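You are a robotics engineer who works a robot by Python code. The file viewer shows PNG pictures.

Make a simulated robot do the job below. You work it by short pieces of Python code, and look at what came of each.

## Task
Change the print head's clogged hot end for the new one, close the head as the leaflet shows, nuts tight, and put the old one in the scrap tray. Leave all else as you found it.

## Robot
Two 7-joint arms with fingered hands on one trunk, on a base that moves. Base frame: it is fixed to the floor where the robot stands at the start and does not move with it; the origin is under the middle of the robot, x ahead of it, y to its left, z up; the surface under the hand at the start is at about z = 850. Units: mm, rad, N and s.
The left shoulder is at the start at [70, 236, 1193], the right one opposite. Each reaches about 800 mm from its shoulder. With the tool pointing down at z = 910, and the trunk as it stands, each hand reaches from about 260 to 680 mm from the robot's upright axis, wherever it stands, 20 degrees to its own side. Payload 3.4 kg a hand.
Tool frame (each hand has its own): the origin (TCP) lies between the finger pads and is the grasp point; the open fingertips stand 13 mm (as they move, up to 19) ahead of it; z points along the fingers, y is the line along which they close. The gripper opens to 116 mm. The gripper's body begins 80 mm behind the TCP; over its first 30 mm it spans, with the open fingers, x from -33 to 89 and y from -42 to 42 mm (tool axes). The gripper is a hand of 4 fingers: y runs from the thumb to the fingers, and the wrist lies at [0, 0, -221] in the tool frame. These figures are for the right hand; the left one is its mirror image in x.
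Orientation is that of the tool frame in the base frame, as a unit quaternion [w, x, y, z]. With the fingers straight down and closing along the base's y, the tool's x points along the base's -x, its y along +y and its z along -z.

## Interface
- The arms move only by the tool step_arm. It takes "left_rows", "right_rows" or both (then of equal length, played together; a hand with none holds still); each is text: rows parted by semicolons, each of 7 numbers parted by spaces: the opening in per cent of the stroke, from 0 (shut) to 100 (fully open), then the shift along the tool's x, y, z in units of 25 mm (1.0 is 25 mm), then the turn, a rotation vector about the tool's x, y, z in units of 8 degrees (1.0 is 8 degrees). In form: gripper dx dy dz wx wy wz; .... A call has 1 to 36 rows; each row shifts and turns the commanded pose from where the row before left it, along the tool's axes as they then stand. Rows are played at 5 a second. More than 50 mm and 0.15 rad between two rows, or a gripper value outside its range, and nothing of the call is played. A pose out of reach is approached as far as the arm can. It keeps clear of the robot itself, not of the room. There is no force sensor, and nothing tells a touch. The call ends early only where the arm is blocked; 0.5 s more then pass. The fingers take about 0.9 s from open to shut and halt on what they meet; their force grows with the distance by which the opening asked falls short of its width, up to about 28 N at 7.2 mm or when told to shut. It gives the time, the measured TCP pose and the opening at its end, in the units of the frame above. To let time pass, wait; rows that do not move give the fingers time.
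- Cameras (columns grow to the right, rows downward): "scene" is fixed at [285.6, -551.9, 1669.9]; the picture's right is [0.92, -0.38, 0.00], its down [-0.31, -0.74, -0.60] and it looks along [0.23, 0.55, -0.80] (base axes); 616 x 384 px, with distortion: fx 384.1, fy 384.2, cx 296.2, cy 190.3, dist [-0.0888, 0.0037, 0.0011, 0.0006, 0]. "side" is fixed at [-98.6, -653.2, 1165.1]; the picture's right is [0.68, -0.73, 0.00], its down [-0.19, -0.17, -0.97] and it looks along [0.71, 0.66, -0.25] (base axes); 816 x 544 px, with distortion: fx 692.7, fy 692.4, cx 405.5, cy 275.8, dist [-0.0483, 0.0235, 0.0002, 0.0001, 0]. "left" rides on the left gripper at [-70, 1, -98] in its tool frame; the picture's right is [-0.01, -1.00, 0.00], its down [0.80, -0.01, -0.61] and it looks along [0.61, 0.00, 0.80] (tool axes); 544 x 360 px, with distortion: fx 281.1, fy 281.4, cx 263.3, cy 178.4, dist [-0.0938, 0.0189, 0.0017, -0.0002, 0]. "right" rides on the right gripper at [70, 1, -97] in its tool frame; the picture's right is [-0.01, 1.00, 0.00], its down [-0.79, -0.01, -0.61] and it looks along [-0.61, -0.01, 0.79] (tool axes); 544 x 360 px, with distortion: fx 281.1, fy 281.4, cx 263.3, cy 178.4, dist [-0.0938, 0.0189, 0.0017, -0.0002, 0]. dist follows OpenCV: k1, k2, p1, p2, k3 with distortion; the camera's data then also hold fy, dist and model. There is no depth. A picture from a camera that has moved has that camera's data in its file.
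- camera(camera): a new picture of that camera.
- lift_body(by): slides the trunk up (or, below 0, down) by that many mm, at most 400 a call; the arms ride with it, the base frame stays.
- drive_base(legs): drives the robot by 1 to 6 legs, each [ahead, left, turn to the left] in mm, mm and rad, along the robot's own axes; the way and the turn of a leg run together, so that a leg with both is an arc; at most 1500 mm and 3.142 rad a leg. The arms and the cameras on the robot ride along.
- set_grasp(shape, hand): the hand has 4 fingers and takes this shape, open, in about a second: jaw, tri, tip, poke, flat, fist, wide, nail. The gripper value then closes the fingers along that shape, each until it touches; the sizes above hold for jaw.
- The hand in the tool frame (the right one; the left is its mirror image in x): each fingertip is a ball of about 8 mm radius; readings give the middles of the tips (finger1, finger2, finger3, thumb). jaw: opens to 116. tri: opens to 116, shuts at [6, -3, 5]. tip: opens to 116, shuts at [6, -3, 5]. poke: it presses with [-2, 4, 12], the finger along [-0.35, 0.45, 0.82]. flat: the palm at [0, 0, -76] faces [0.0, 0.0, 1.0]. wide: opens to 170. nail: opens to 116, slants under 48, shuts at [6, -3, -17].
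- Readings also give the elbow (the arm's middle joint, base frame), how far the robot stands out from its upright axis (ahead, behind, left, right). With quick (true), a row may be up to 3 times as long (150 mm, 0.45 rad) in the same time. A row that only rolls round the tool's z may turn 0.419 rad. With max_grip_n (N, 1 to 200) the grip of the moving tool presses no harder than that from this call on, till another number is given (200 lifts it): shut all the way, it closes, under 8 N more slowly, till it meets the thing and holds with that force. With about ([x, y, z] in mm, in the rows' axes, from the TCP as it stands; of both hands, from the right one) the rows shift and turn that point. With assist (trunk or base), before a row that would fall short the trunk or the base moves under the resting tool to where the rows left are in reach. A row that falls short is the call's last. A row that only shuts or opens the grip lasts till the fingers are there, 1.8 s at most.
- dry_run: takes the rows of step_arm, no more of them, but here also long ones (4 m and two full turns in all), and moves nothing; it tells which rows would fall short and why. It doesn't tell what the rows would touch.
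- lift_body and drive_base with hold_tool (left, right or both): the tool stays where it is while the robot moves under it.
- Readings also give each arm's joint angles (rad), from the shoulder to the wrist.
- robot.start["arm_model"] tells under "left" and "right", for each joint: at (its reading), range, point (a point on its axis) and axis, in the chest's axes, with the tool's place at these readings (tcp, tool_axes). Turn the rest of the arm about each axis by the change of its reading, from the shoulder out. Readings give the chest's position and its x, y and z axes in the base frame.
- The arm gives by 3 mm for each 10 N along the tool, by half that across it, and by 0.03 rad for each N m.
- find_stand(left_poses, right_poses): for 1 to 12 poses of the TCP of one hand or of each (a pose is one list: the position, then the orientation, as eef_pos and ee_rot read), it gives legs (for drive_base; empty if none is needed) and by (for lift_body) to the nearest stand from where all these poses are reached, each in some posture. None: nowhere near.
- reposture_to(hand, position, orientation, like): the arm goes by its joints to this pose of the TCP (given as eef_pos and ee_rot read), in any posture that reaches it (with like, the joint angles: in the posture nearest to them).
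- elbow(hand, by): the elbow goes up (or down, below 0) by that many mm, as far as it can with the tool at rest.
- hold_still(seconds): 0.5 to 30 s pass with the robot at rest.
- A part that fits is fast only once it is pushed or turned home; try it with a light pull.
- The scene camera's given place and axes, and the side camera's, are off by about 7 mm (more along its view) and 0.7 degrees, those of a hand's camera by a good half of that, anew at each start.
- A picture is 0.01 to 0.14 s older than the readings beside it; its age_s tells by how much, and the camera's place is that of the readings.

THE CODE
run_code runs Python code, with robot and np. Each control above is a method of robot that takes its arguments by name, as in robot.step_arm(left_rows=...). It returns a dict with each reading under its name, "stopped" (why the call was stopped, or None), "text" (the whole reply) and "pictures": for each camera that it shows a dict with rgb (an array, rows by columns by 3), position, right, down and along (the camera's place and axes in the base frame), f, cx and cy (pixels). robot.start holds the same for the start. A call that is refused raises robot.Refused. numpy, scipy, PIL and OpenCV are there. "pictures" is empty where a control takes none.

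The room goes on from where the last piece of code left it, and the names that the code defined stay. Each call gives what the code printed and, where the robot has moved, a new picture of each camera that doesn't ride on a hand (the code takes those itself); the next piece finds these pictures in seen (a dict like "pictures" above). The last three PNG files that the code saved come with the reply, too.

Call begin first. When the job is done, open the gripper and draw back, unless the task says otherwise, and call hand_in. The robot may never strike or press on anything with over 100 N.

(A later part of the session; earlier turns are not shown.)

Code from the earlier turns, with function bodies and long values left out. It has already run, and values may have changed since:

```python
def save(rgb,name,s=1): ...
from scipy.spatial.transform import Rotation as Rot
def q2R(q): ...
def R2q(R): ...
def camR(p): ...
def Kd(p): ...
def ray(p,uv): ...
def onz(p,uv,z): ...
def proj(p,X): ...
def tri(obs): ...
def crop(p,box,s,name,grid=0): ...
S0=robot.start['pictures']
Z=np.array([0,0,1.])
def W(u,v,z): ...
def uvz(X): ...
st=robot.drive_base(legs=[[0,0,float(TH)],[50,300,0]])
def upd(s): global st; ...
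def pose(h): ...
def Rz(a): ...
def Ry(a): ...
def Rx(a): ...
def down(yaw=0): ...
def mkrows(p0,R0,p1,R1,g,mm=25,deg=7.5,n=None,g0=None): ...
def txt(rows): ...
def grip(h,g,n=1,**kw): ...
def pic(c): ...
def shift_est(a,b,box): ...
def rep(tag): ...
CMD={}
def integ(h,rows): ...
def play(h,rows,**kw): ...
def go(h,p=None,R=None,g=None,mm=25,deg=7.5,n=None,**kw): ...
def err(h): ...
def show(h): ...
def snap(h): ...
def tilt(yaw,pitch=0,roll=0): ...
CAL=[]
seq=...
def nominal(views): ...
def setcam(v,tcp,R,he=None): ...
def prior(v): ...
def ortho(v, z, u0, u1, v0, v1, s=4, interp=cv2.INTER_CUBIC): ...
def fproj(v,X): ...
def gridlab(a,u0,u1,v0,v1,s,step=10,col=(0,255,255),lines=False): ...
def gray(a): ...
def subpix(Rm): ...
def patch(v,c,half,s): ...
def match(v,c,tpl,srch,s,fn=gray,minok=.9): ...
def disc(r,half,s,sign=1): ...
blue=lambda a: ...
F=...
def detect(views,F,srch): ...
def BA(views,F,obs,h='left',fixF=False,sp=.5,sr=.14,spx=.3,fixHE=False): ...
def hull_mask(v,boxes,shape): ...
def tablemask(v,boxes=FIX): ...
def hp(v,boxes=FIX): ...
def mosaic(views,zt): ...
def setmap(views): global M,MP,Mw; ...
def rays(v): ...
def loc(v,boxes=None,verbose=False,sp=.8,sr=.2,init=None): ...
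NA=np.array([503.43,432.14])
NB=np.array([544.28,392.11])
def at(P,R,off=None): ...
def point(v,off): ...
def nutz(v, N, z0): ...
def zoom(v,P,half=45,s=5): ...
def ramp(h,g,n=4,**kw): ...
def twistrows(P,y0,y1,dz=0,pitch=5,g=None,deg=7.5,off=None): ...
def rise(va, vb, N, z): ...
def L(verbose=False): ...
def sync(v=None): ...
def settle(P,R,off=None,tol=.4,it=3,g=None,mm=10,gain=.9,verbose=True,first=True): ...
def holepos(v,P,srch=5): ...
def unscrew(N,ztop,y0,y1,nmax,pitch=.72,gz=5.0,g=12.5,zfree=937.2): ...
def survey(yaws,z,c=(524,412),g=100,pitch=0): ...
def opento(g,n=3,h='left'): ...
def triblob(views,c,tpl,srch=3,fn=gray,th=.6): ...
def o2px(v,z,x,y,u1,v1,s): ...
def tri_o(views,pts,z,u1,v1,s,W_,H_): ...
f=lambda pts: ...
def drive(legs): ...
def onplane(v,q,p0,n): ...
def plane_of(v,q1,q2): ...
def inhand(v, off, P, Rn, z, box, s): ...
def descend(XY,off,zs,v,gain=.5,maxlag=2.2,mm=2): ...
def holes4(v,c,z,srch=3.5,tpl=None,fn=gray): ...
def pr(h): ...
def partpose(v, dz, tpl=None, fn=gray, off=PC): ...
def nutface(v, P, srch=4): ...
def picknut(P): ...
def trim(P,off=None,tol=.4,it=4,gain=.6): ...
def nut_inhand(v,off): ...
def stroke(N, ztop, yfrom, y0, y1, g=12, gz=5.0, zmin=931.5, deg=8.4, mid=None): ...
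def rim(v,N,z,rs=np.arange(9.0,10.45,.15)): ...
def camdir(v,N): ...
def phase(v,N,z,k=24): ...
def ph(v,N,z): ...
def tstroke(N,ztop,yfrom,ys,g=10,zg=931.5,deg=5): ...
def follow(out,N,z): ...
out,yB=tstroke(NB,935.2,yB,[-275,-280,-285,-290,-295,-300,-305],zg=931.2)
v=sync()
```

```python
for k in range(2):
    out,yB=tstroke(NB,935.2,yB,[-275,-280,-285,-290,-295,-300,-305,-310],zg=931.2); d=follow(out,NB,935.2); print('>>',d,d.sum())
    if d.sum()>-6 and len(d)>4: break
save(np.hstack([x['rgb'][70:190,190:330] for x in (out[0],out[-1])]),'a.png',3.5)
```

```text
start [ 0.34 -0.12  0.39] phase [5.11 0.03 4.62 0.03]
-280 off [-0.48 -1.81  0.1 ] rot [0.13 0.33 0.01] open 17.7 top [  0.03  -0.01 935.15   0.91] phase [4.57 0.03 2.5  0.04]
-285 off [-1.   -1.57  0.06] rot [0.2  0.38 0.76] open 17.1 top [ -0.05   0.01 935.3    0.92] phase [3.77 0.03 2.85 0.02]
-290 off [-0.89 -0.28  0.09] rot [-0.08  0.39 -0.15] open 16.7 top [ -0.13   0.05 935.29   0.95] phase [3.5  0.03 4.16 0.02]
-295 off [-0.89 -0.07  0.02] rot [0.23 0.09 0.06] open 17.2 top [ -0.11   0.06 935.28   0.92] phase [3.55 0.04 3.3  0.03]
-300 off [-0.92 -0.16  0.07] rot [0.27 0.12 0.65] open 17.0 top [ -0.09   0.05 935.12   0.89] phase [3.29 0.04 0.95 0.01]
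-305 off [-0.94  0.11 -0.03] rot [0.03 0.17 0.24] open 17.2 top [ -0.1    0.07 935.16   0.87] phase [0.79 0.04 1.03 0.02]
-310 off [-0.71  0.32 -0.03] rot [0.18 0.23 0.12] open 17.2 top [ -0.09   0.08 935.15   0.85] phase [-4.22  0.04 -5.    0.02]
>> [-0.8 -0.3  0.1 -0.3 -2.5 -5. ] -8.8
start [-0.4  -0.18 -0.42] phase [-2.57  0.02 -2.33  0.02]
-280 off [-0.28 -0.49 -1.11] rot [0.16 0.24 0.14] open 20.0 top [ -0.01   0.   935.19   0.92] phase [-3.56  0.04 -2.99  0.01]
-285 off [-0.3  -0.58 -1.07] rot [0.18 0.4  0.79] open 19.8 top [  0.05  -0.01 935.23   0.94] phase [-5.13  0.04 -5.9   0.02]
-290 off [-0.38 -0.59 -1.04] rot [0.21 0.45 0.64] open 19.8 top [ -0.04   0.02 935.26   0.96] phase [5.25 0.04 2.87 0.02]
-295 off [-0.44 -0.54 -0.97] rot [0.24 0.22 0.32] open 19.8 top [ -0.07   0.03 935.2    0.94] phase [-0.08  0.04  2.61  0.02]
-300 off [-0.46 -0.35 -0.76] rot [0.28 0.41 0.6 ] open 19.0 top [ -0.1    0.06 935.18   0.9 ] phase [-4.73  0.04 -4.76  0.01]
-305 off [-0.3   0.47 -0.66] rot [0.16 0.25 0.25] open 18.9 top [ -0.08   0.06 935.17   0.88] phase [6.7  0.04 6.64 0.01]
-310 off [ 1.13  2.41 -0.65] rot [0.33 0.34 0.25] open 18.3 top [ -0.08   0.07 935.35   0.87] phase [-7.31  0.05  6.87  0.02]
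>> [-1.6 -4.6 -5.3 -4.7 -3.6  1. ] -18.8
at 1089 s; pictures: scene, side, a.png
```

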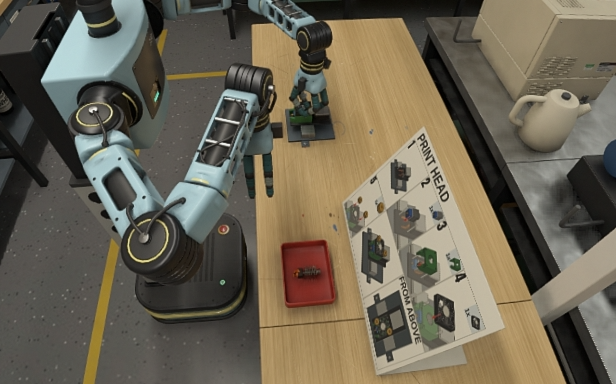

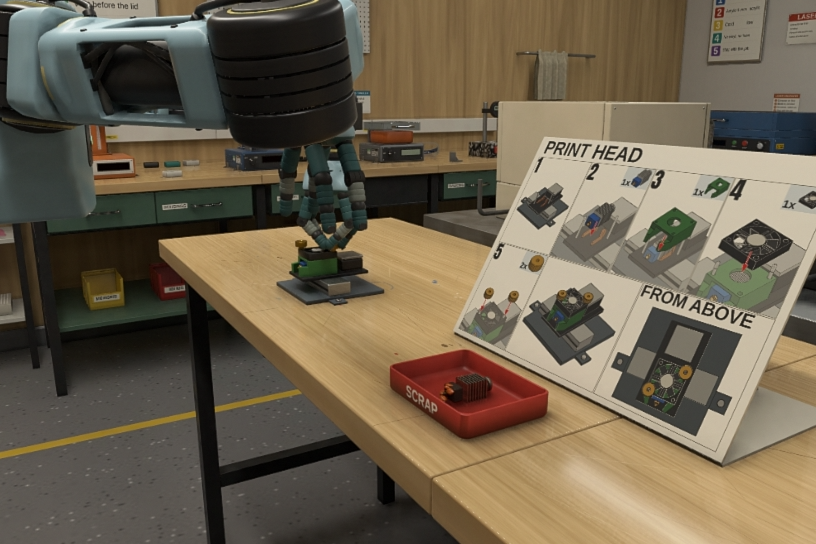

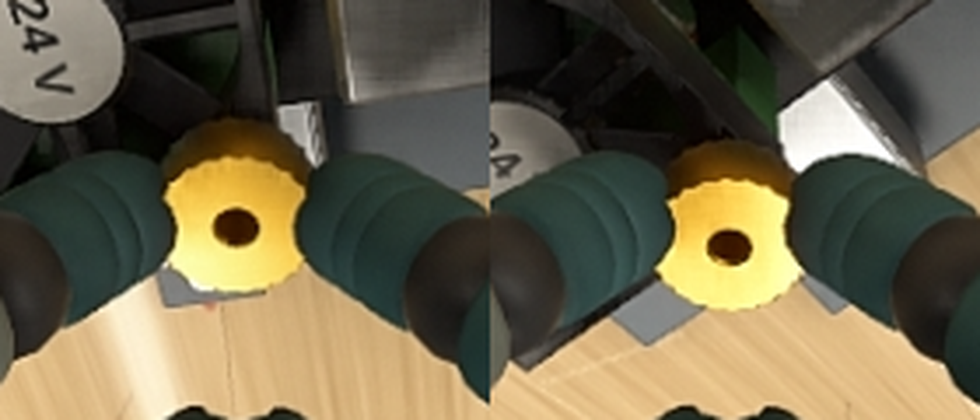

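```python
opento(25,2); sync(); go('left',CMD['left'][0]+Z*30,mm=8)
R=tilt(-165,5); go('left',at([*NA,962],R),R); sync()
settle([*NA,945],R,tol=.7,it=1); v=settle([*NA,932],R,mm=5,tol=.7,it=1); print(nutz(v,NA,936))
zA=936.1
for i in range(2):
    zA,va=stroke(NA,zA,-165,0,-165,g=11)
save(va['rgb'][40:200,160:400],'a.png',3)
```

```text
settled [502.88 432.   945.09] e [ 0.55  0.14 -0.09] k 0 cc 0.89 rot [-0.39  0.23 -0.1 ]
settled [503.59 432.6  931.17] e [-0.16 -0.46  0.83] k 1 cc 0.89 rot [-0.39  0.19 -0.08]
[ -0.02   0.09 936.14   0.96]
start [-0.31 -0.18 -0.46] end [ 1.4  -0.53 -0.06] rot [-0.13  0.6  -0.34] open 18.3 top [ -0.03   0.12 935.81   0.96] exp 935.77
orientation re-synced
start [ 0.25 -0.51 -0.3 ] end [-1.14 -0.95 -0.27] rot [-0.13  0.09  0.38] open 19.1 top [ -0.01   0.03 935.5    0.94] exp 935.48
at 1125 s; pictures: scene, side, a.png
```

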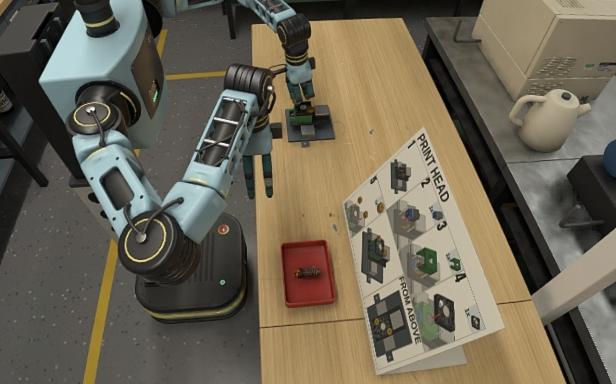

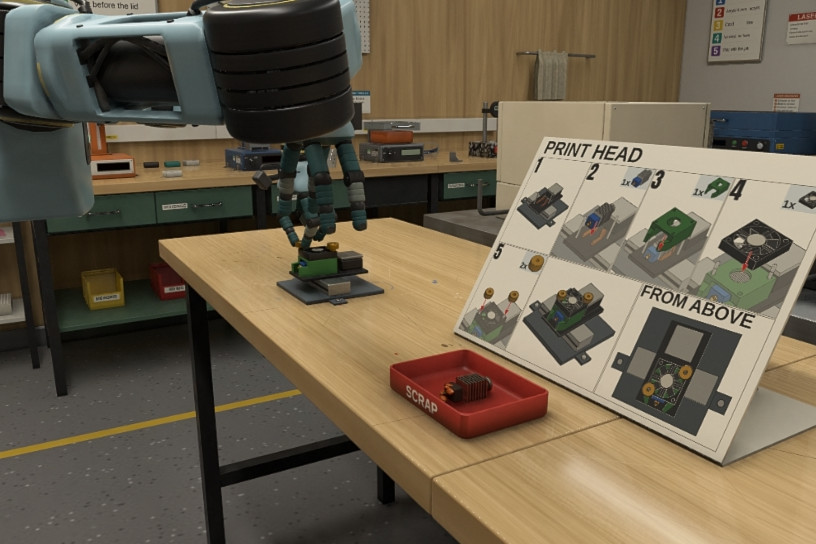

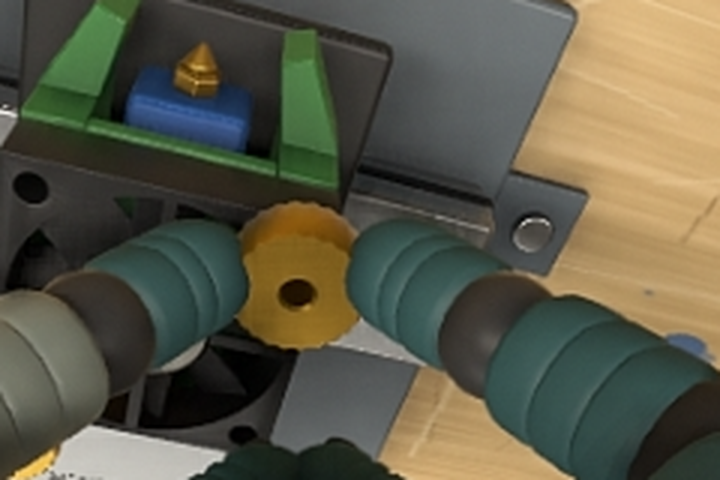

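```python
def follow2(out,N,z,i=1):
    p=[np.degrees(np.angle(phase(v,N,z)[i]))/24 for v in out]
    return np.round((np.diff(p)+10)%15-10,1)
yA=-165
for k in range(2):
    out,yA=tstroke(NA,935.4,yA,[-120,-145,-150,-155,-160,-165],zg=931.4); print('>>',follow2(out,NA,935.4,0),follow2(out,NA,935.4,1))
save(np.hstack([x['rgb'][70:190,190:330] for x in (out[0],out[-1])]),'a.png',3.5)
```

```text
start [-0.02  0.15 -0.48] phase [-6.65  0.   -3.43  0.02]
-145 off [ 0.26 -0.39 -0.97] rot [ 0.08 -0.11  0.45] open 19.6 top [ -0.03   0.04 935.09   0.72] phase [4.49 0.   1.57 0.02]
-150 off [ 0.32 -0.42 -0.69] rot [ 0.14 -0.07  0.52] open 19.6 top [ -0.02   0.03 935.23   0.8 ] phase [ 1.02  0.01 -3.77  0.03]
-155 off [ 0.37 -0.4  -0.79] rot [ 0.17 -0.13  0.36] open 19.6 top [ -0.03   0.07 935.39   0.88] phase [-3.6   0.    2.24  0.02]
-160 off [ 0.3  -0.42 -0.72] rot [ 0.21 -0.16  0.71] open 19.6 top [ -0.03   0.08 935.54   0.93] phase [ 7.27  0.01 -5.3   0.02]
-165 off [ 0.08 -0.51 -0.42] rot [ 0.12 -0.17  0.56] open 19.5 top [ -0.02   0.07 935.56   0.96] phase [2.16 0.01 4.12 0.05]
>> [-3.5 -4.6 -4.1 -5.1] [-5.3 -9.  -7.5 -5.6]
start [ 0.42  0.33 -0.29] phase [-5.32  0.01 -2.6   0.03]
-145 off [ 0.44 -0.26 -0.45] rot [-0.07 -0.39  0.42] open 20.9 top [ -0.05   0.07 935.01   0.7 ] phase [ 1.67  0.   -5.84  0.03]
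-150 off [ 0.39 -0.35 -0.41] rot [-0.05 -0.41  0.38] open 20.9 top [ -0.01   0.01 935.18   0.76] phase [-4.3   0.    3.2   0.02]
-155 off [ 0.42 -0.4  -0.43] rot [-0.05 -0.41  0.35] open 20.9 top [ -0.02   0.05 935.27   0.85] phase [6.29 0.01 6.64 0.01]
-160 off [ 0.43 -0.47 -0.35] rot [-0.06 -0.37  0.61] open 20.9 top [ -0.03   0.1  935.48   0.92] phase [1.83 0.01 2.79 0.03]
-165 off [ 0.54 -0.43 -0.4 ] rot [-0.04 -0.33  0.46] open 20.9 top [ -0.02   0.1  935.51   0.96] phase [-2.84  0.01 -1.37  0.03]
>> [-6.  -4.4 -4.5 -4.7] [-6.   3.4 -3.9 -4.2]
at 1145 s; pictures: scene, side, a.png
```

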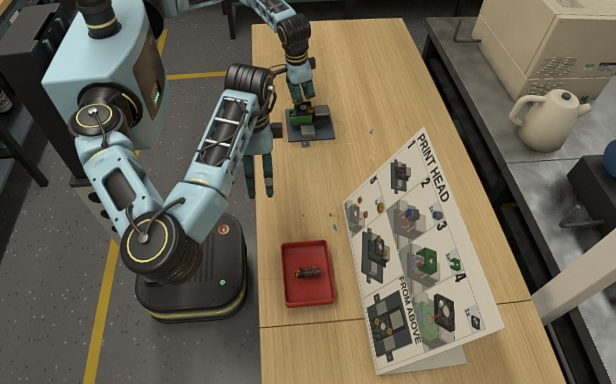

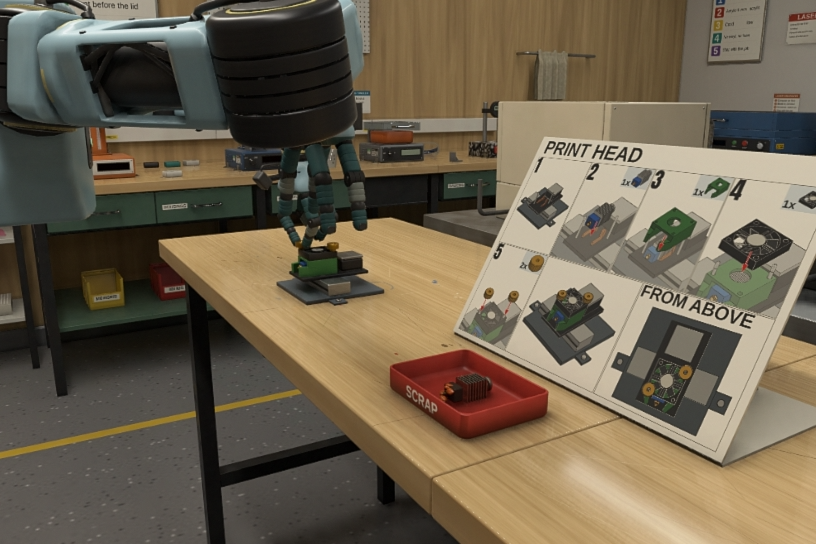

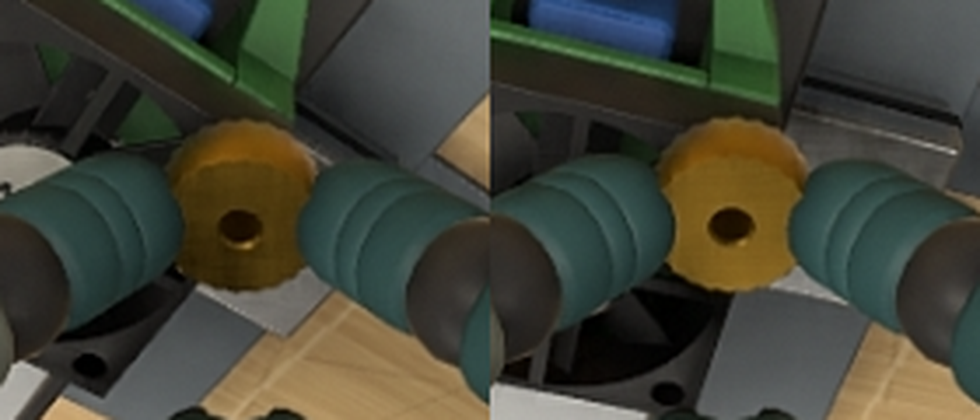

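```python
for k in range(3):
    out,yA=tstroke(NA,935.4,yA,[-125,-150,-155,-160,-165,-170],zg=931.3); d=follow2(out,NA,935.4,0); print('>>',d,follow2(out,NA,935.4,1))
    if len(d)>2 and d.sum()>-5: break
save(np.hstack([x['rgb'][70:190,190:330] for x in (out[0],out[-1])]),'a.png',3.5)
```

```text
start [-0.18  0.1   0.2 ] phase [5.1  0.01 6.52 0.03]
-150 off [ 0.09 -0.03 -0.05] rot [-0.07 -0.13  0.65] open 18.9 top [ -0.05   0.09 935.03   0.78] phase [-1.94  0.   -5.72  0.01]
-155 off [ 0.06 -0.32 -0.2 ] rot [-0.11 -0.16  0.79] open 18.8 top [ -0.03   0.07 935.25   0.87] phase [-5.98  0.01  2.47  0.  ]
-160 off [-0.03 -0.23  0.06] rot [-0.16 -0.23  0.52] open 18.8 top [ -0.04   0.11 935.44   0.91] phase [3.34 0.01 4.73 0.04]
-165 off [-0.33 -0.3  -0.26] rot [-0.17 -0.1   0.81] open 18.8 top [ -0.01   0.05 935.41   0.95] phase [-0.21  0.01  1.87  0.05]
-170 off [-0.38 -0.29 -0.32] rot [-0.28 -0.43  0.56] open 18.8 top [ -0.01   0.09 935.43   0.97] phase [-5.44  0.01 -4.17  0.06]
>> [-4.  -5.7 -3.6 -5.2] [-6.8  2.3 -2.9 -6. ]
start [-0.09  0.09 -0.35] phase [3.5  0.   4.51 0.03]
-150 off [ 0.67 -0.06 -0.19] rot [-0.05 -0.32  0.84] open 19.3 top [ -0.05   0.1  935.12   0.79] phase [-0.09  0.01 -3.94  0.03]
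-155 off [ 0.56 -0.2  -0.37] rot [-0.04 -0.33  0.52] open 19.5 top [ -0.06   0.13 935.28   0.86] phase [-4.21  0.01  0.2   0.01]
-160 off [ 0.62 -0.2  -0.1 ] rot [-0.03 -0.2   0.8 ] open 19.5 top [ -0.04   0.1  935.49   0.92] phase [6.83 0.01 6.63 0.02]
-165 off [ 0.41 -0.27 -0.38] rot [-0.02 -0.18  0.58] open 19.5 top [ -0.03   0.1  935.44   0.96] phase [1.62 0.01 3.65 0.04]
-170 off [ 0.24 -0.38 -0.25] rot [-0.04 -0.06  0.78] open 19.4 top [ -0.02   0.11 935.45   0.96] phase [-2.86  0.01 -1.51  0.05]
>> [-4.1 -4.  -5.2 -4.5] [ 4.1 -8.6 -3.  -5.2]
start [ 0.14 -0.49 -0.45] phase [5.22 0.01 6.46 0.03]
-150 off [ 0.21 -0.04 -0.75] rot [-0.28 -0.26  0.81] open 19.6 top [ -0.06   0.11 935.02   0.78] phase [ 3.94  0.   -1.52  0.02]
-155 off [ 0.22 -0.07 -0.82] rot [-0.39 -0.16  0.39] open 19.6 top [ -0.04   0.09 935.15   0.88] phase [-0.79  0.01  2.57  0.01]
-160 off [ 0.11 -0.2  -0.65] rot [-0.4  -0.1   0.44] open 19.7 top [ -0.01   0.02 935.32   0.93] phase [-6.28  0.01 -4.44  0.02]
-165 off [ 0.03 -0.44 -0.49] rot [-0.41 -0.36  0.61] open 19.3 top [ -0.     0.02 935.39   0.96] phase [2.87 0.01 5.57 0.04]
-170 off [-0.03 -0.39 -0.46] rot [-0.43 -0.32  0.59] open 19.3 top [ -0.02   0.1  935.4    0.96] phase [-1.16  0.01  0.82  0.04]
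>> [-4.7 -5.5 -5.8 -4. ] [ 4.1 -7.  -5.  -4.8]
at 1175 s; pictures: scene, side, a.png
```

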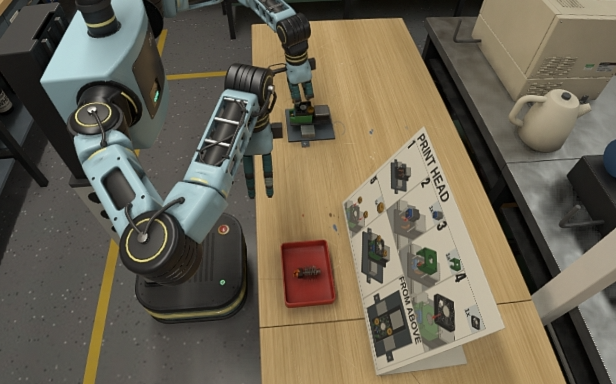

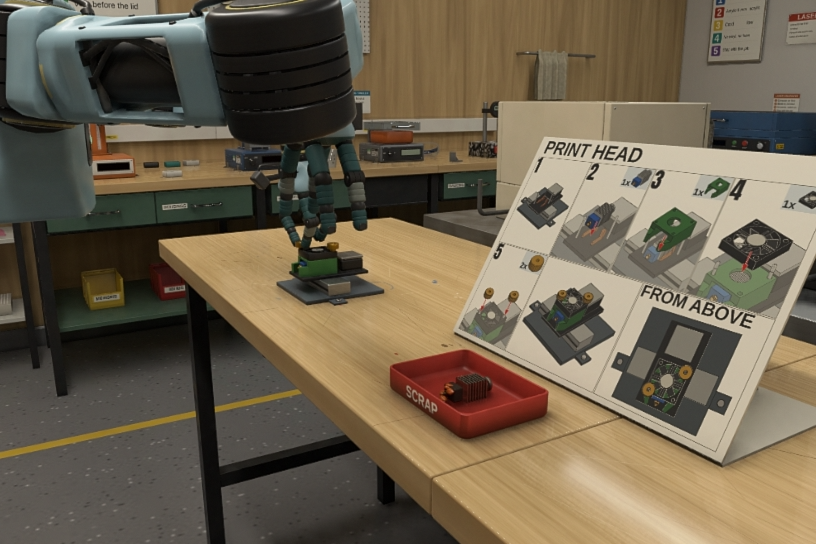

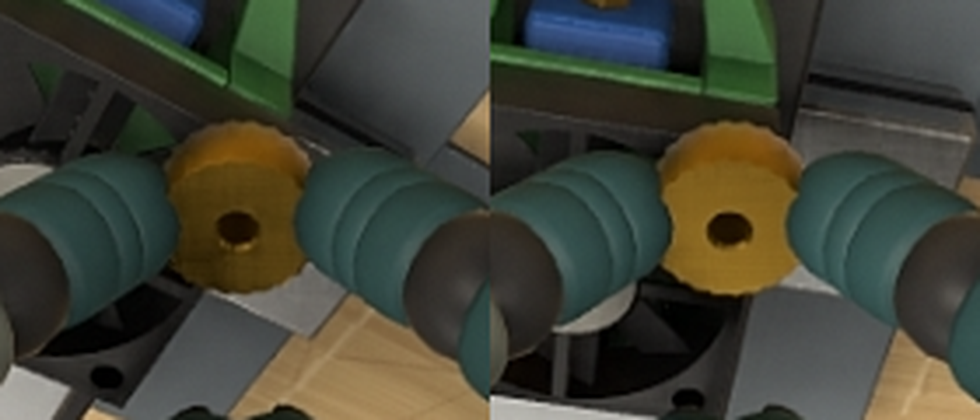

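```python
for k in range(2):
    out,yA=tstroke(NA,935.4,yA,[-130,-150,-155,-160,-165,-170],zg=931.3); d=follow2(out,NA,935.4,0); print('>>',d,follow2(out,NA,935.4,1),st['left_fingertips'])
    if len(d)<3 or d.sum()>-10: break
opento(25,2); v=sync(); print('released',nutz(v,NA,935.4),ph(v,NA,935.4),uvz(Rot.from_matrix(v['pR']@CMD['left'][1].T).as_rotvec(degrees=True)))
save(np.hstack([x['rgb'][70:190,190:330] for x in (out[0],out[-1],v)]),'a.png',3.5)
```

```text
start [-0.06  0.05 -0.41] phase [-6.16  0.01 -5.74  0.02]
-150 off [ 0.25 -0.15 -0.43] rot [-0.15 -0.27  0.74] open 20.0 top [ -0.08   0.14 935.07   0.82] phase [ 6.93  0.   -1.56  0.02]
-155 off [ 0.43 -0.25 -0.37] rot [-0.16 -0.17  0.65] open 19.8 top [ -0.02   0.04 935.27   0.87] phase [0.83 0.01 2.88 0.01]
-160 off [ 0.52 -0.31 -0.3 ] rot [-0.13 -0.31  0.85] open 19.8 top [ -0.02   0.06 935.36   0.92] phase [-3.14  0.01  0.16  0.02]
-165 off [ 0.3  -0.41 -0.27] rot [-0.14 -0.35  0.61] open 19.8 top [ -0.02   0.09 935.38   0.96] phase [ 7.2   0.01 -6.38  0.05]
-170 off [-1.36 -0.85 -0.18] rot [-0.19 -0.19  0.42] open 19.6 top [ -0.01   0.03 935.4    0.97] phase [ 6.08  0.01 -6.63  0.07]
>> [-6.1 -4.  -4.7 -1.1] [ 4.4 -2.7 -6.5 -0.3] [[-18.7, 14.3, 3.5], [18.4, 5.0, 0.2], [18.9, -3.4, 0.0], [-18.9, -14.1, 2.3]]
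start [ 0.02  0.46 -0.05] phase [-5.54  0.    0.5   0.02]
-150 off [-1.39 -1.54 -0.15] rot [-0.39 -0.39  0.36] open 19.4 top [ -0.04   0.07 934.99   0.71] phase [-7.01  0.   -0.86  0.02]
-155 off [-2.02 -1.7  -0.64] rot [-0.41 -0.42  0.41] open 19.4 top [ -0.08   0.19 935.19   0.8 ] phase [ 5.58  0.01 -0.61  0.02]
-160 off [-4.97 -3.21 -0.57] rot [-0.43  0.01  0.06] open 19.2 top [ -0.04   0.13 935.3    0.82] phase [5.72 0.02 6.17 0.01]
pinch is wandering
>> [-2.4  0.1] [ 0.2 -8.2] [[-19.0, 12.2, 2.1], [18.9, 4.3, -1.5], [19.2, -5.8, 0.8], [-19.5, -14.2, 2.3]]
did not open 24.7
released [ -0.02   0.07 935.31   0.95] [ 5.84  0.01 -7.11  0.03] [-0.43 -0.21  0.11]
at 1198 s; pictures: scene, side, a.png
```

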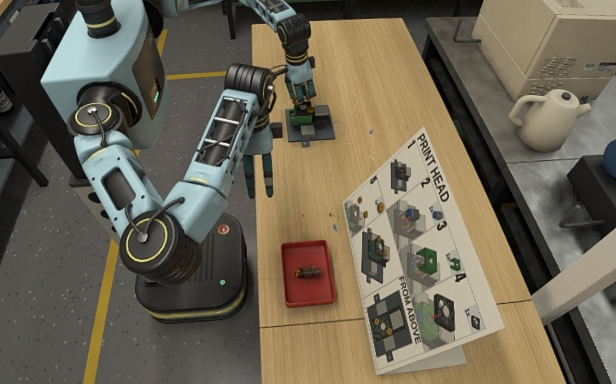

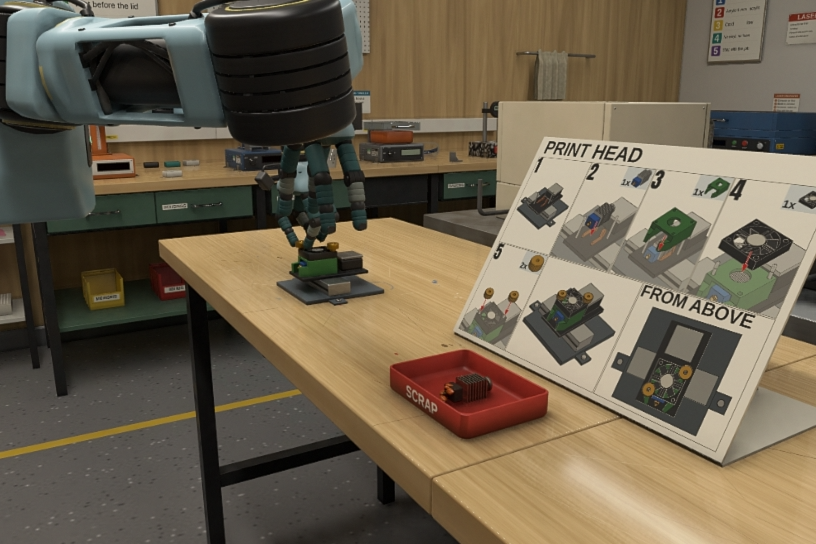

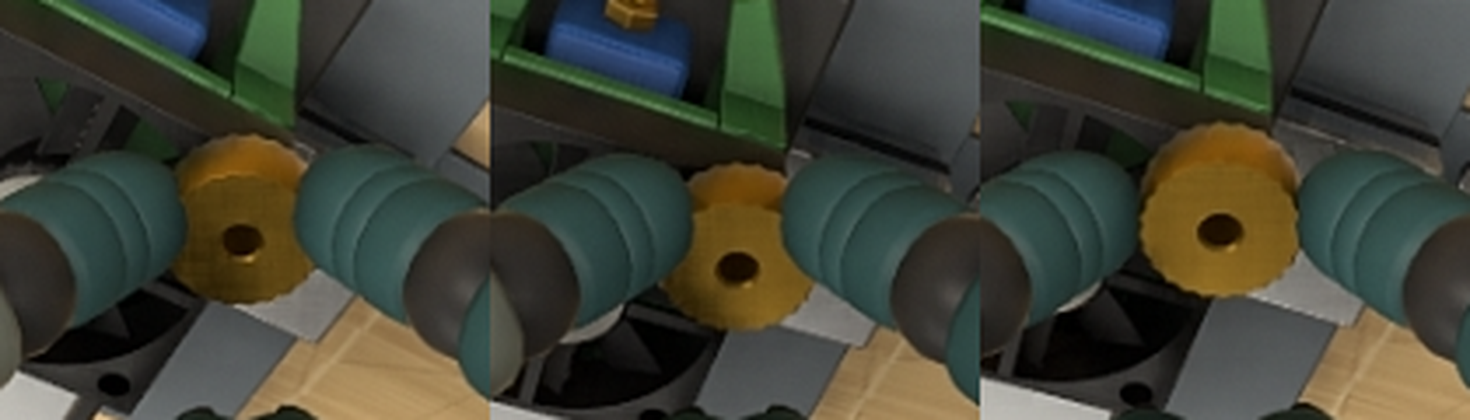

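```python
go('left',CMD['left'][0]+Z*2,g=28); grip('left',28,3); print(st['left_opening'],st['left_fingertips'])
sync(); go('left',CMD['left'][0]+Z*30,mm=6)
R=tilt(-275,5); go('left',at([*NB,962],R),R,g=25); sync()
settle([*NB,945],R,tol=.7,it=1); v=settle([*NB,932],R,mm=5,tol=.7,it=1); print(nutz(v,NB,935.2),ph(v,NB,935.2))
yB=-275
for k in range(2):
    out,yB=tstroke(NB,935.2,yB,[-275,-280,-285,-290,-295,-300,-305,-310],zg=931.2); d=follow(out,NB,935.2); print('>>',d,d.sum())
    if d.sum()>-6: break
save(np.hstack([x['rgb'][70:190,190:330] for x in (out[0],out[-1])]),'a.png',3.5)
```

```text
33.0 [[-18.8, 23.9, 4.7], [19.1, 23.7, 5.2], [18.9, -23.6, 3.1], [-17.4, -23.9, 4.1]]
settled [544.49 391.67 945.01] e [-0.21  0.44 -0.01] k 1 cc 0.92 rot [ 0.1  -0.39  0.06]
settled [544.27 392.22 932.49] e [ 0.01 -0.11 -0.49] k 1 cc 0.90 rot [ 0.09 -0.38  0.06]
[  0.01  -0.   935.05   0.9 ] [-6.79  0.03 -7.2   0.01]
start [ 0.17  0.28 -0.12] phase [-6.82  0.03 -7.35  0.01]
-280 off [ 0.14  2.14 -1.69] rot [ 0.14 -0.16  0.38] open 18.3 top [  0.01  -0.   935.36   0.93] phase [-6.42  0.04 -6.89  0.02]
-285 off [ 0.22  2.01 -1.69] rot [ 0.09 -0.58  0.65] open 18.3 top [  0.03  -0.01 935.38   0.95] phase [-7.29  0.05  7.47  0.03]
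-290 off [ 0.33  1.89 -1.7 ] rot [ 0.08 -0.33  0.61] open 18.1 top [  0.06  -0.02 935.27   0.97] phase [6.82 0.04 4.7  0.02]
-295 off [-0.4   0.76 -1.72] rot [ 0.09 -0.26  0.39] open 17.7 top [ -0.05   0.03 935.3    0.95] phase [6.85 0.04 5.3  0.02]
-300 off [-0.6   0.62 -1.52] rot [ 0.05 -0.26  0.2 ] open 17.1 top [ -0.15   0.09 935.25   0.83] phase [4.57 0.04 4.01 0.02]
-305 off [-0.67  0.9  -1.17] rot [-0.02 -0.6   0.44] open 16.1 top [ -0.12   0.08 935.21   0.85] phase [3.87 0.05 5.09 0.01]
-310 off [ 0.81  2.97 -1.18] rot [ 0.04 -0.44  0.31] open 15.8 top [ -0.17   0.14 935.39   0.87] phase [5.   0.04 5.04 0.02]
>> [-0.9 -0.9  0.  -2.3 -0.7  1.1] -3.6999999999999997
at 1217 s; pictures: scene, side, a.png
```

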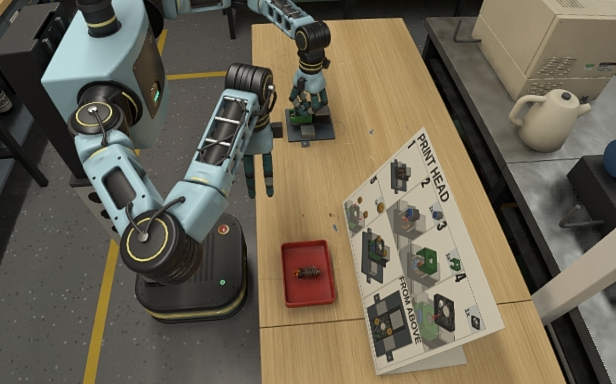

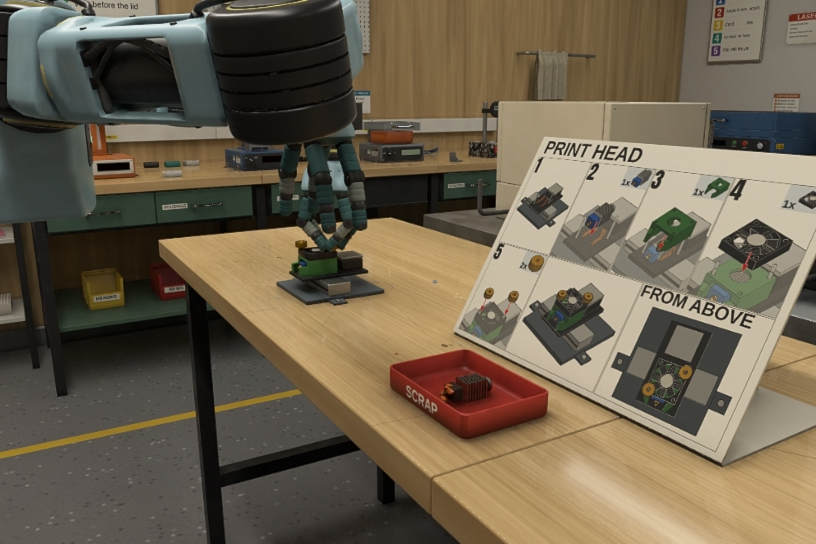

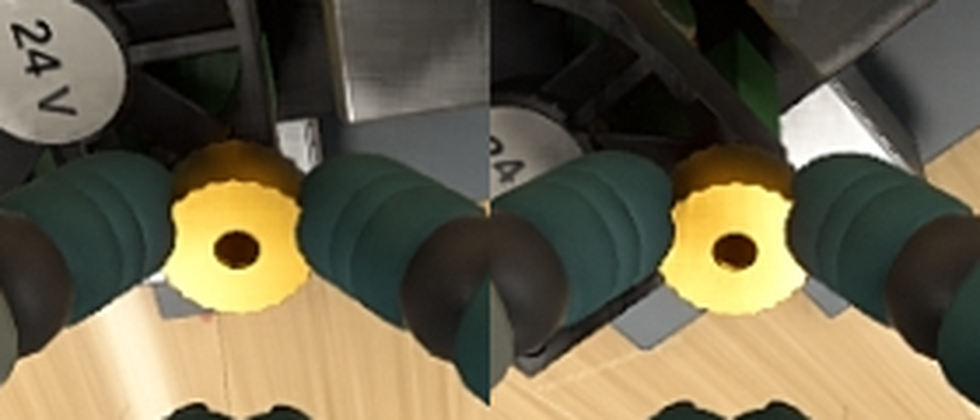

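```python
ramp('left',28,3); grip('left',28,2); go('left',CMD['left'][0]+Z*2); print(st['left_opening'],st['left_fingertips'])
sync(); go('left',CMD['left'][0]+Z*35,mm=6); grip('left',100,2)
FIN=[];idx=[2,1,3,4,6,7,8,9]
for i in idx:
    yaw,pi_,ro,dx,z=seq[i]; R=tilt(yaw,pi_,ro)
    go('left',CAL[i]['ptcp'],R,mm=15); FIN.append(sync())
def cmpz(N,z,half=4.5):
    o=[]
    for i,v in zip(idx,FIN):
        tpl,_=patch(CAL[i],np.array([*N,z]),half,4); m=match(v,np.array([*N,z]),gray(tpl),2,4)
        oo,d=ray(v,m[1]); oo=uvz(oo); d=uvz(d); k=((np.array(N)-oo[:2])@d[:2])/(d[:2]@d[:2]); o.append(((oo+k*d)[2]-z,m[2]))
    return np.array(o)
for n,N,z in(('A',NA,935.4),('B',NB,935.2)):
    o=cmpz(N,z); print(n,o[:,0],o[:,1],'median',np.median(o[:,0]))
for n in ('label','A','B'):
    for nm,vs_ in (('before',[CAL[i] for i in idx]),('after',FIN)): print(n,nm,triblob(vs_,F[n][0],F[n][1],2)[0])
save(np.vstack([np.hstack([CAL[i]['rgb'][0:210,150:390] for i in (3,6,8)]),np.hstack([FIN[k]['rgb'][0:210,150:390] for k in (2,4,6)])]),'a.png',2)
```

```text
32.9 [[-18.1, 24.5, 5.0], [19.0, 23.1, 4.9], [18.2, -24.7, 4.3], [-19.2, -24.1, 5.7]]
orientation re-synced
A [-0.09  0.05 -0.04 -0.02 -0.21 -0.13 -0.1  -0.13] [0.99 1.   0.99 0.98 0.98 0.99 1.   0.99] median -0.09517501908061377
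B [-0.12  0.26 -0.19 -0.08 -0.14  0.05 -0.25 -0.18] [0.99 0.97 0.98 0.97 0.95 0.98 0.97 0.99] median -0.12854241044806258
label before [523.81 412.26 922.82]
label after [524.4  412.54 922.82]
A before [503.43 432.13 935.47]
A after [503.44 432.1  935.38]
B before [544.28 392.06 935.19]
B after [544.31 392.04 935.04]
at 1237 s; pictures: scene, side, a.png
```

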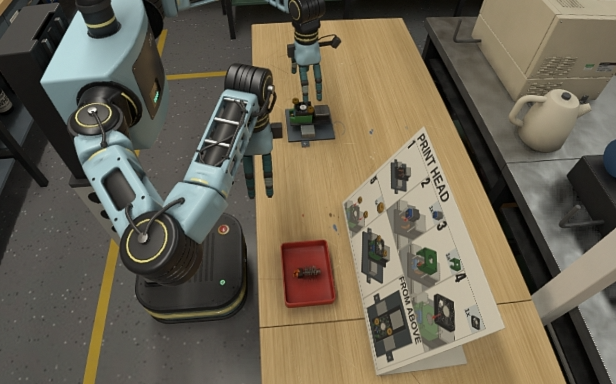

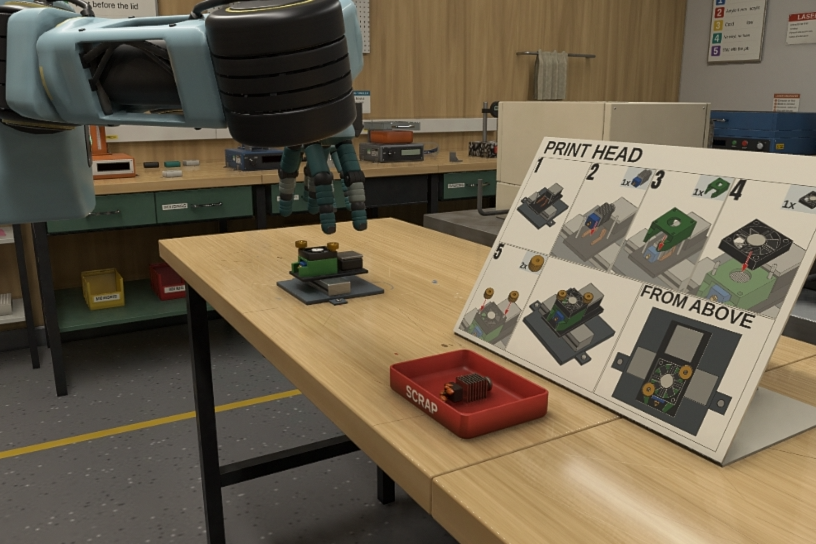

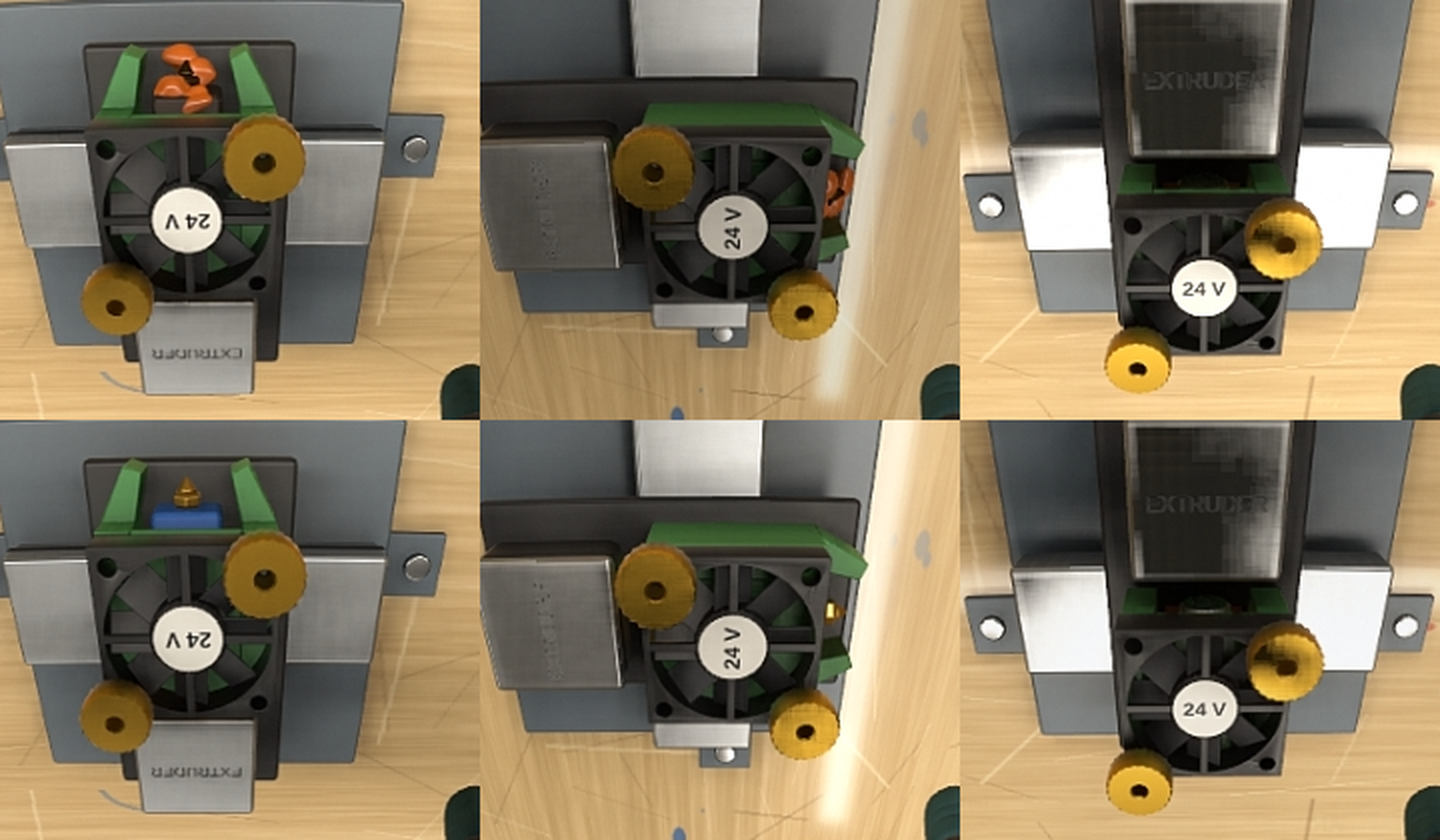

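```python
go('left',W(534,421,1040),down(0),mm=15)
go('left',W(380,600,1045),down(0),mm=20); show('left'); show('right')
upd(robot.hold_still(seconds=2))
e1=pic('scene'); e2=pic('side')
save(np.hstack([S0['scene']['rgb'][60:384,240:520],e1['rgb'][60:384,240:520]]),'a.png',2.5)
save(np.vstack([S0['side']['rgb'][220:480,230:760],e2['rgb'][220:480,230:760]]),'b.png',2.2)
```

```text
left uvz [ 381.16  601.19 1044.9 ] ypr [ 0.22  0.4  -0.41] err [ 1.15  1.18 -0.11] [-0.41  0.4   0.22] open 115.2 q [ 1.52  1.48 -1.25  2.33  1.77 -1.77  2.43] t 1241.0
right uvz [ 403.81   95.89 1038.6 ] ypr [ 0.69 -0.08  0.24] err [-0.03  0.1   0.4 ] [ 0.24 -0.08  0.  ] open 116.2 q [ 1.44  1.14 -1.18  2.32  1.71 -1.8  -0.38] t 1241.0
at 1243 s; pictures: scene, side, a.png, b.png
```

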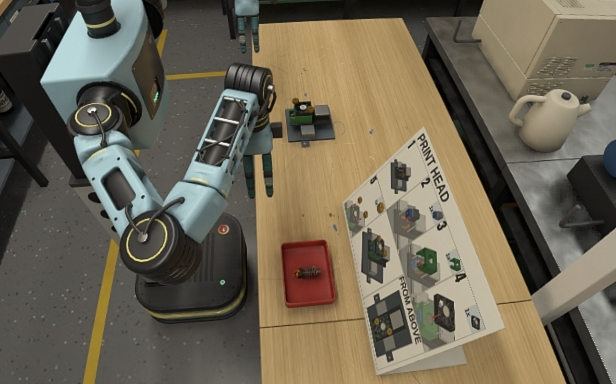

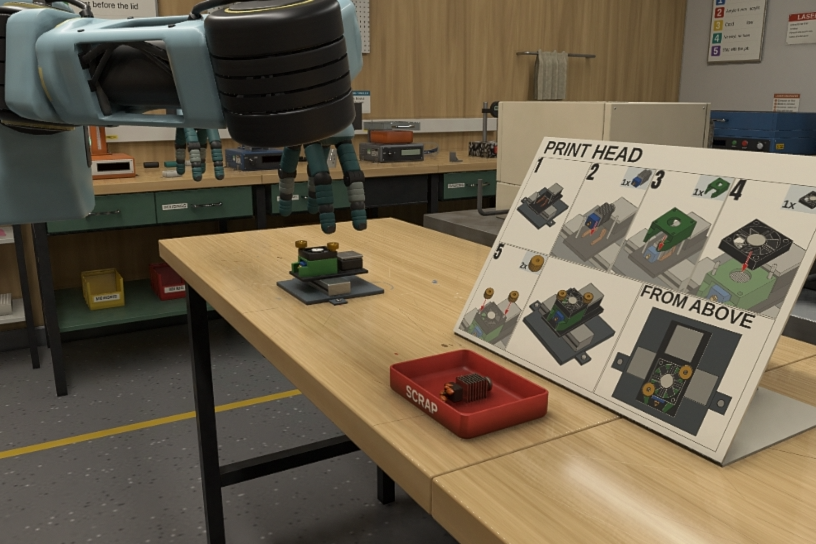

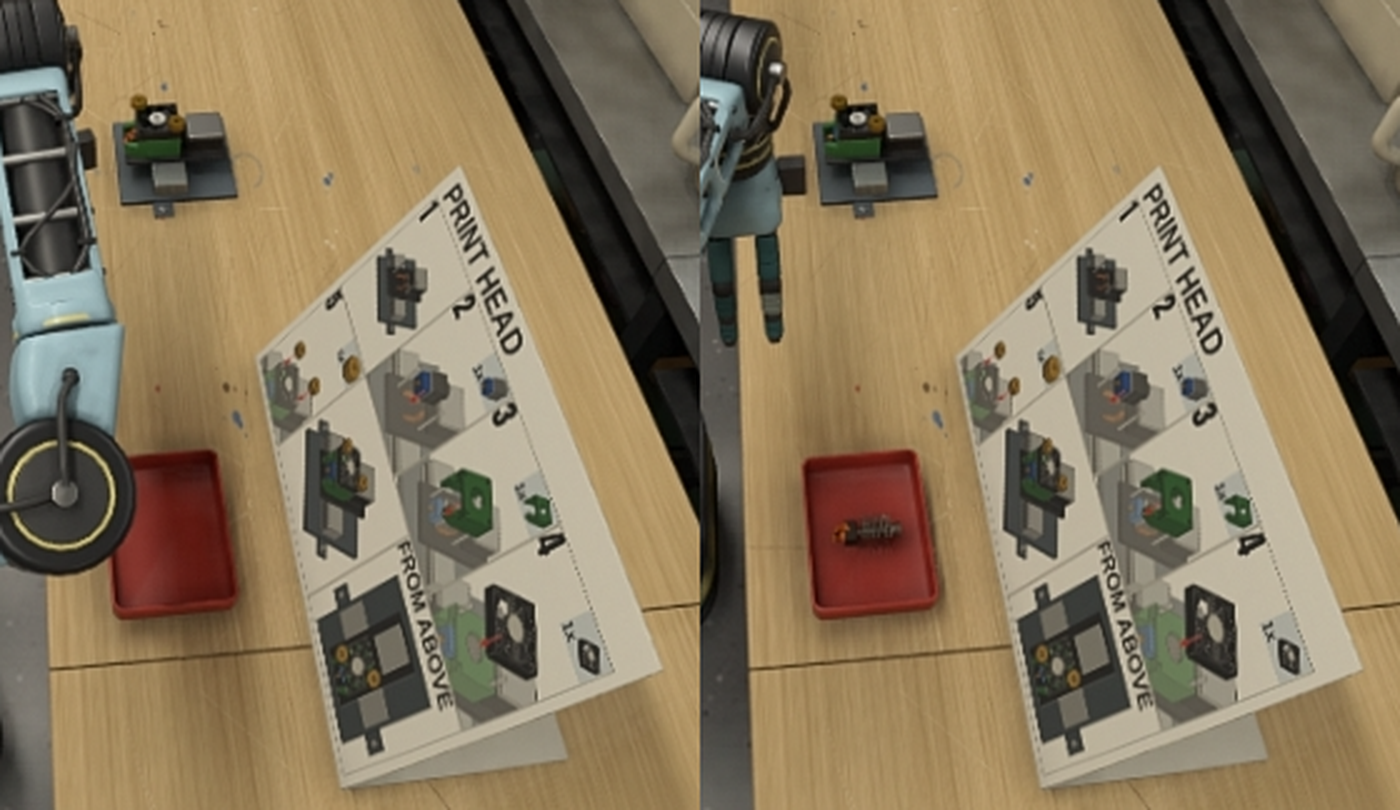

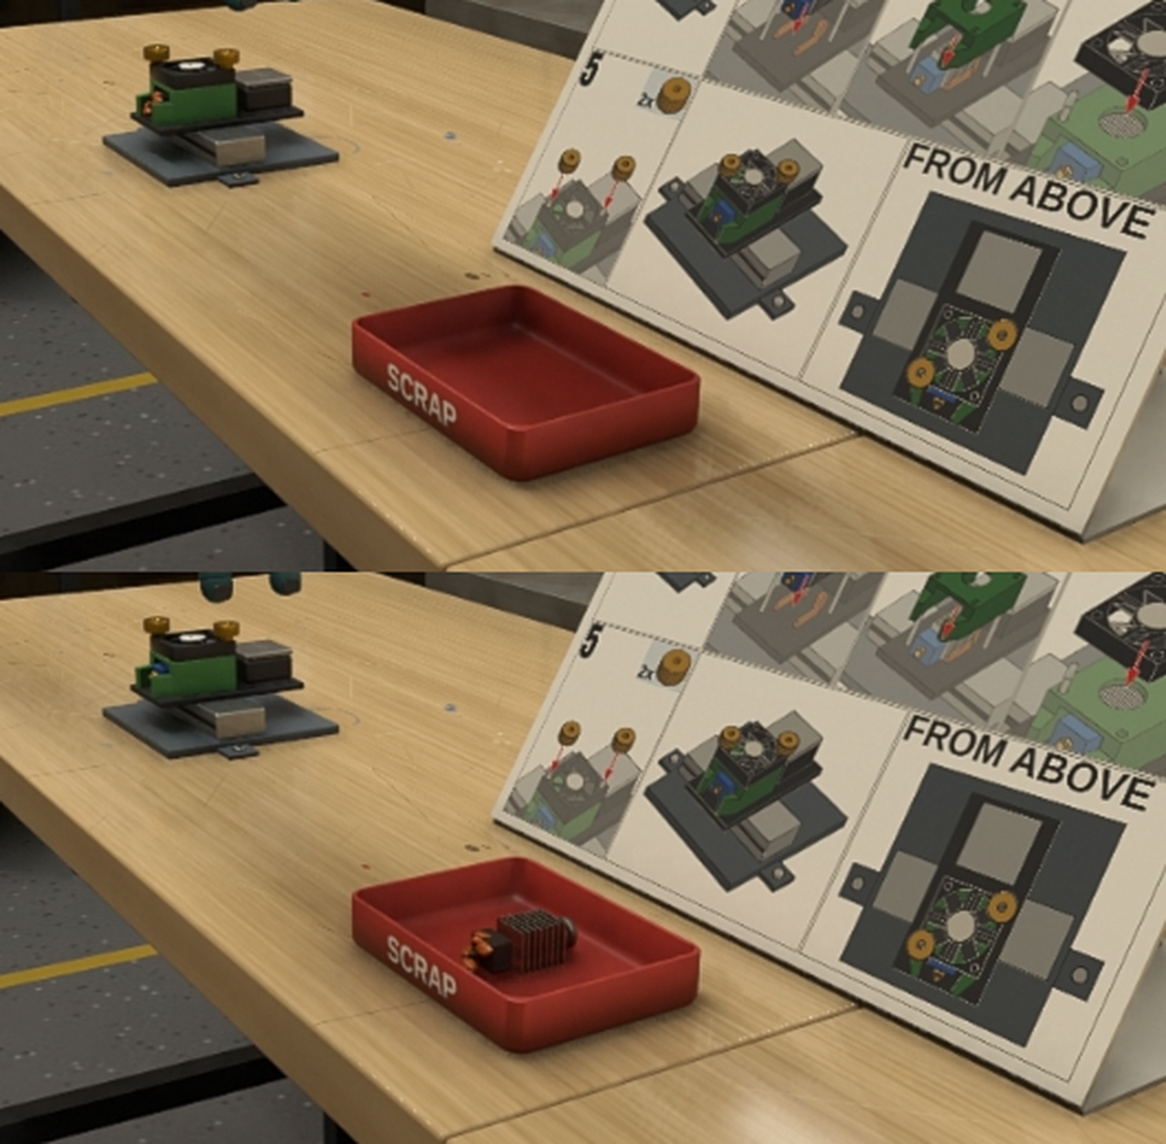

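Request:
hand_in()

```text
Handed in.
```

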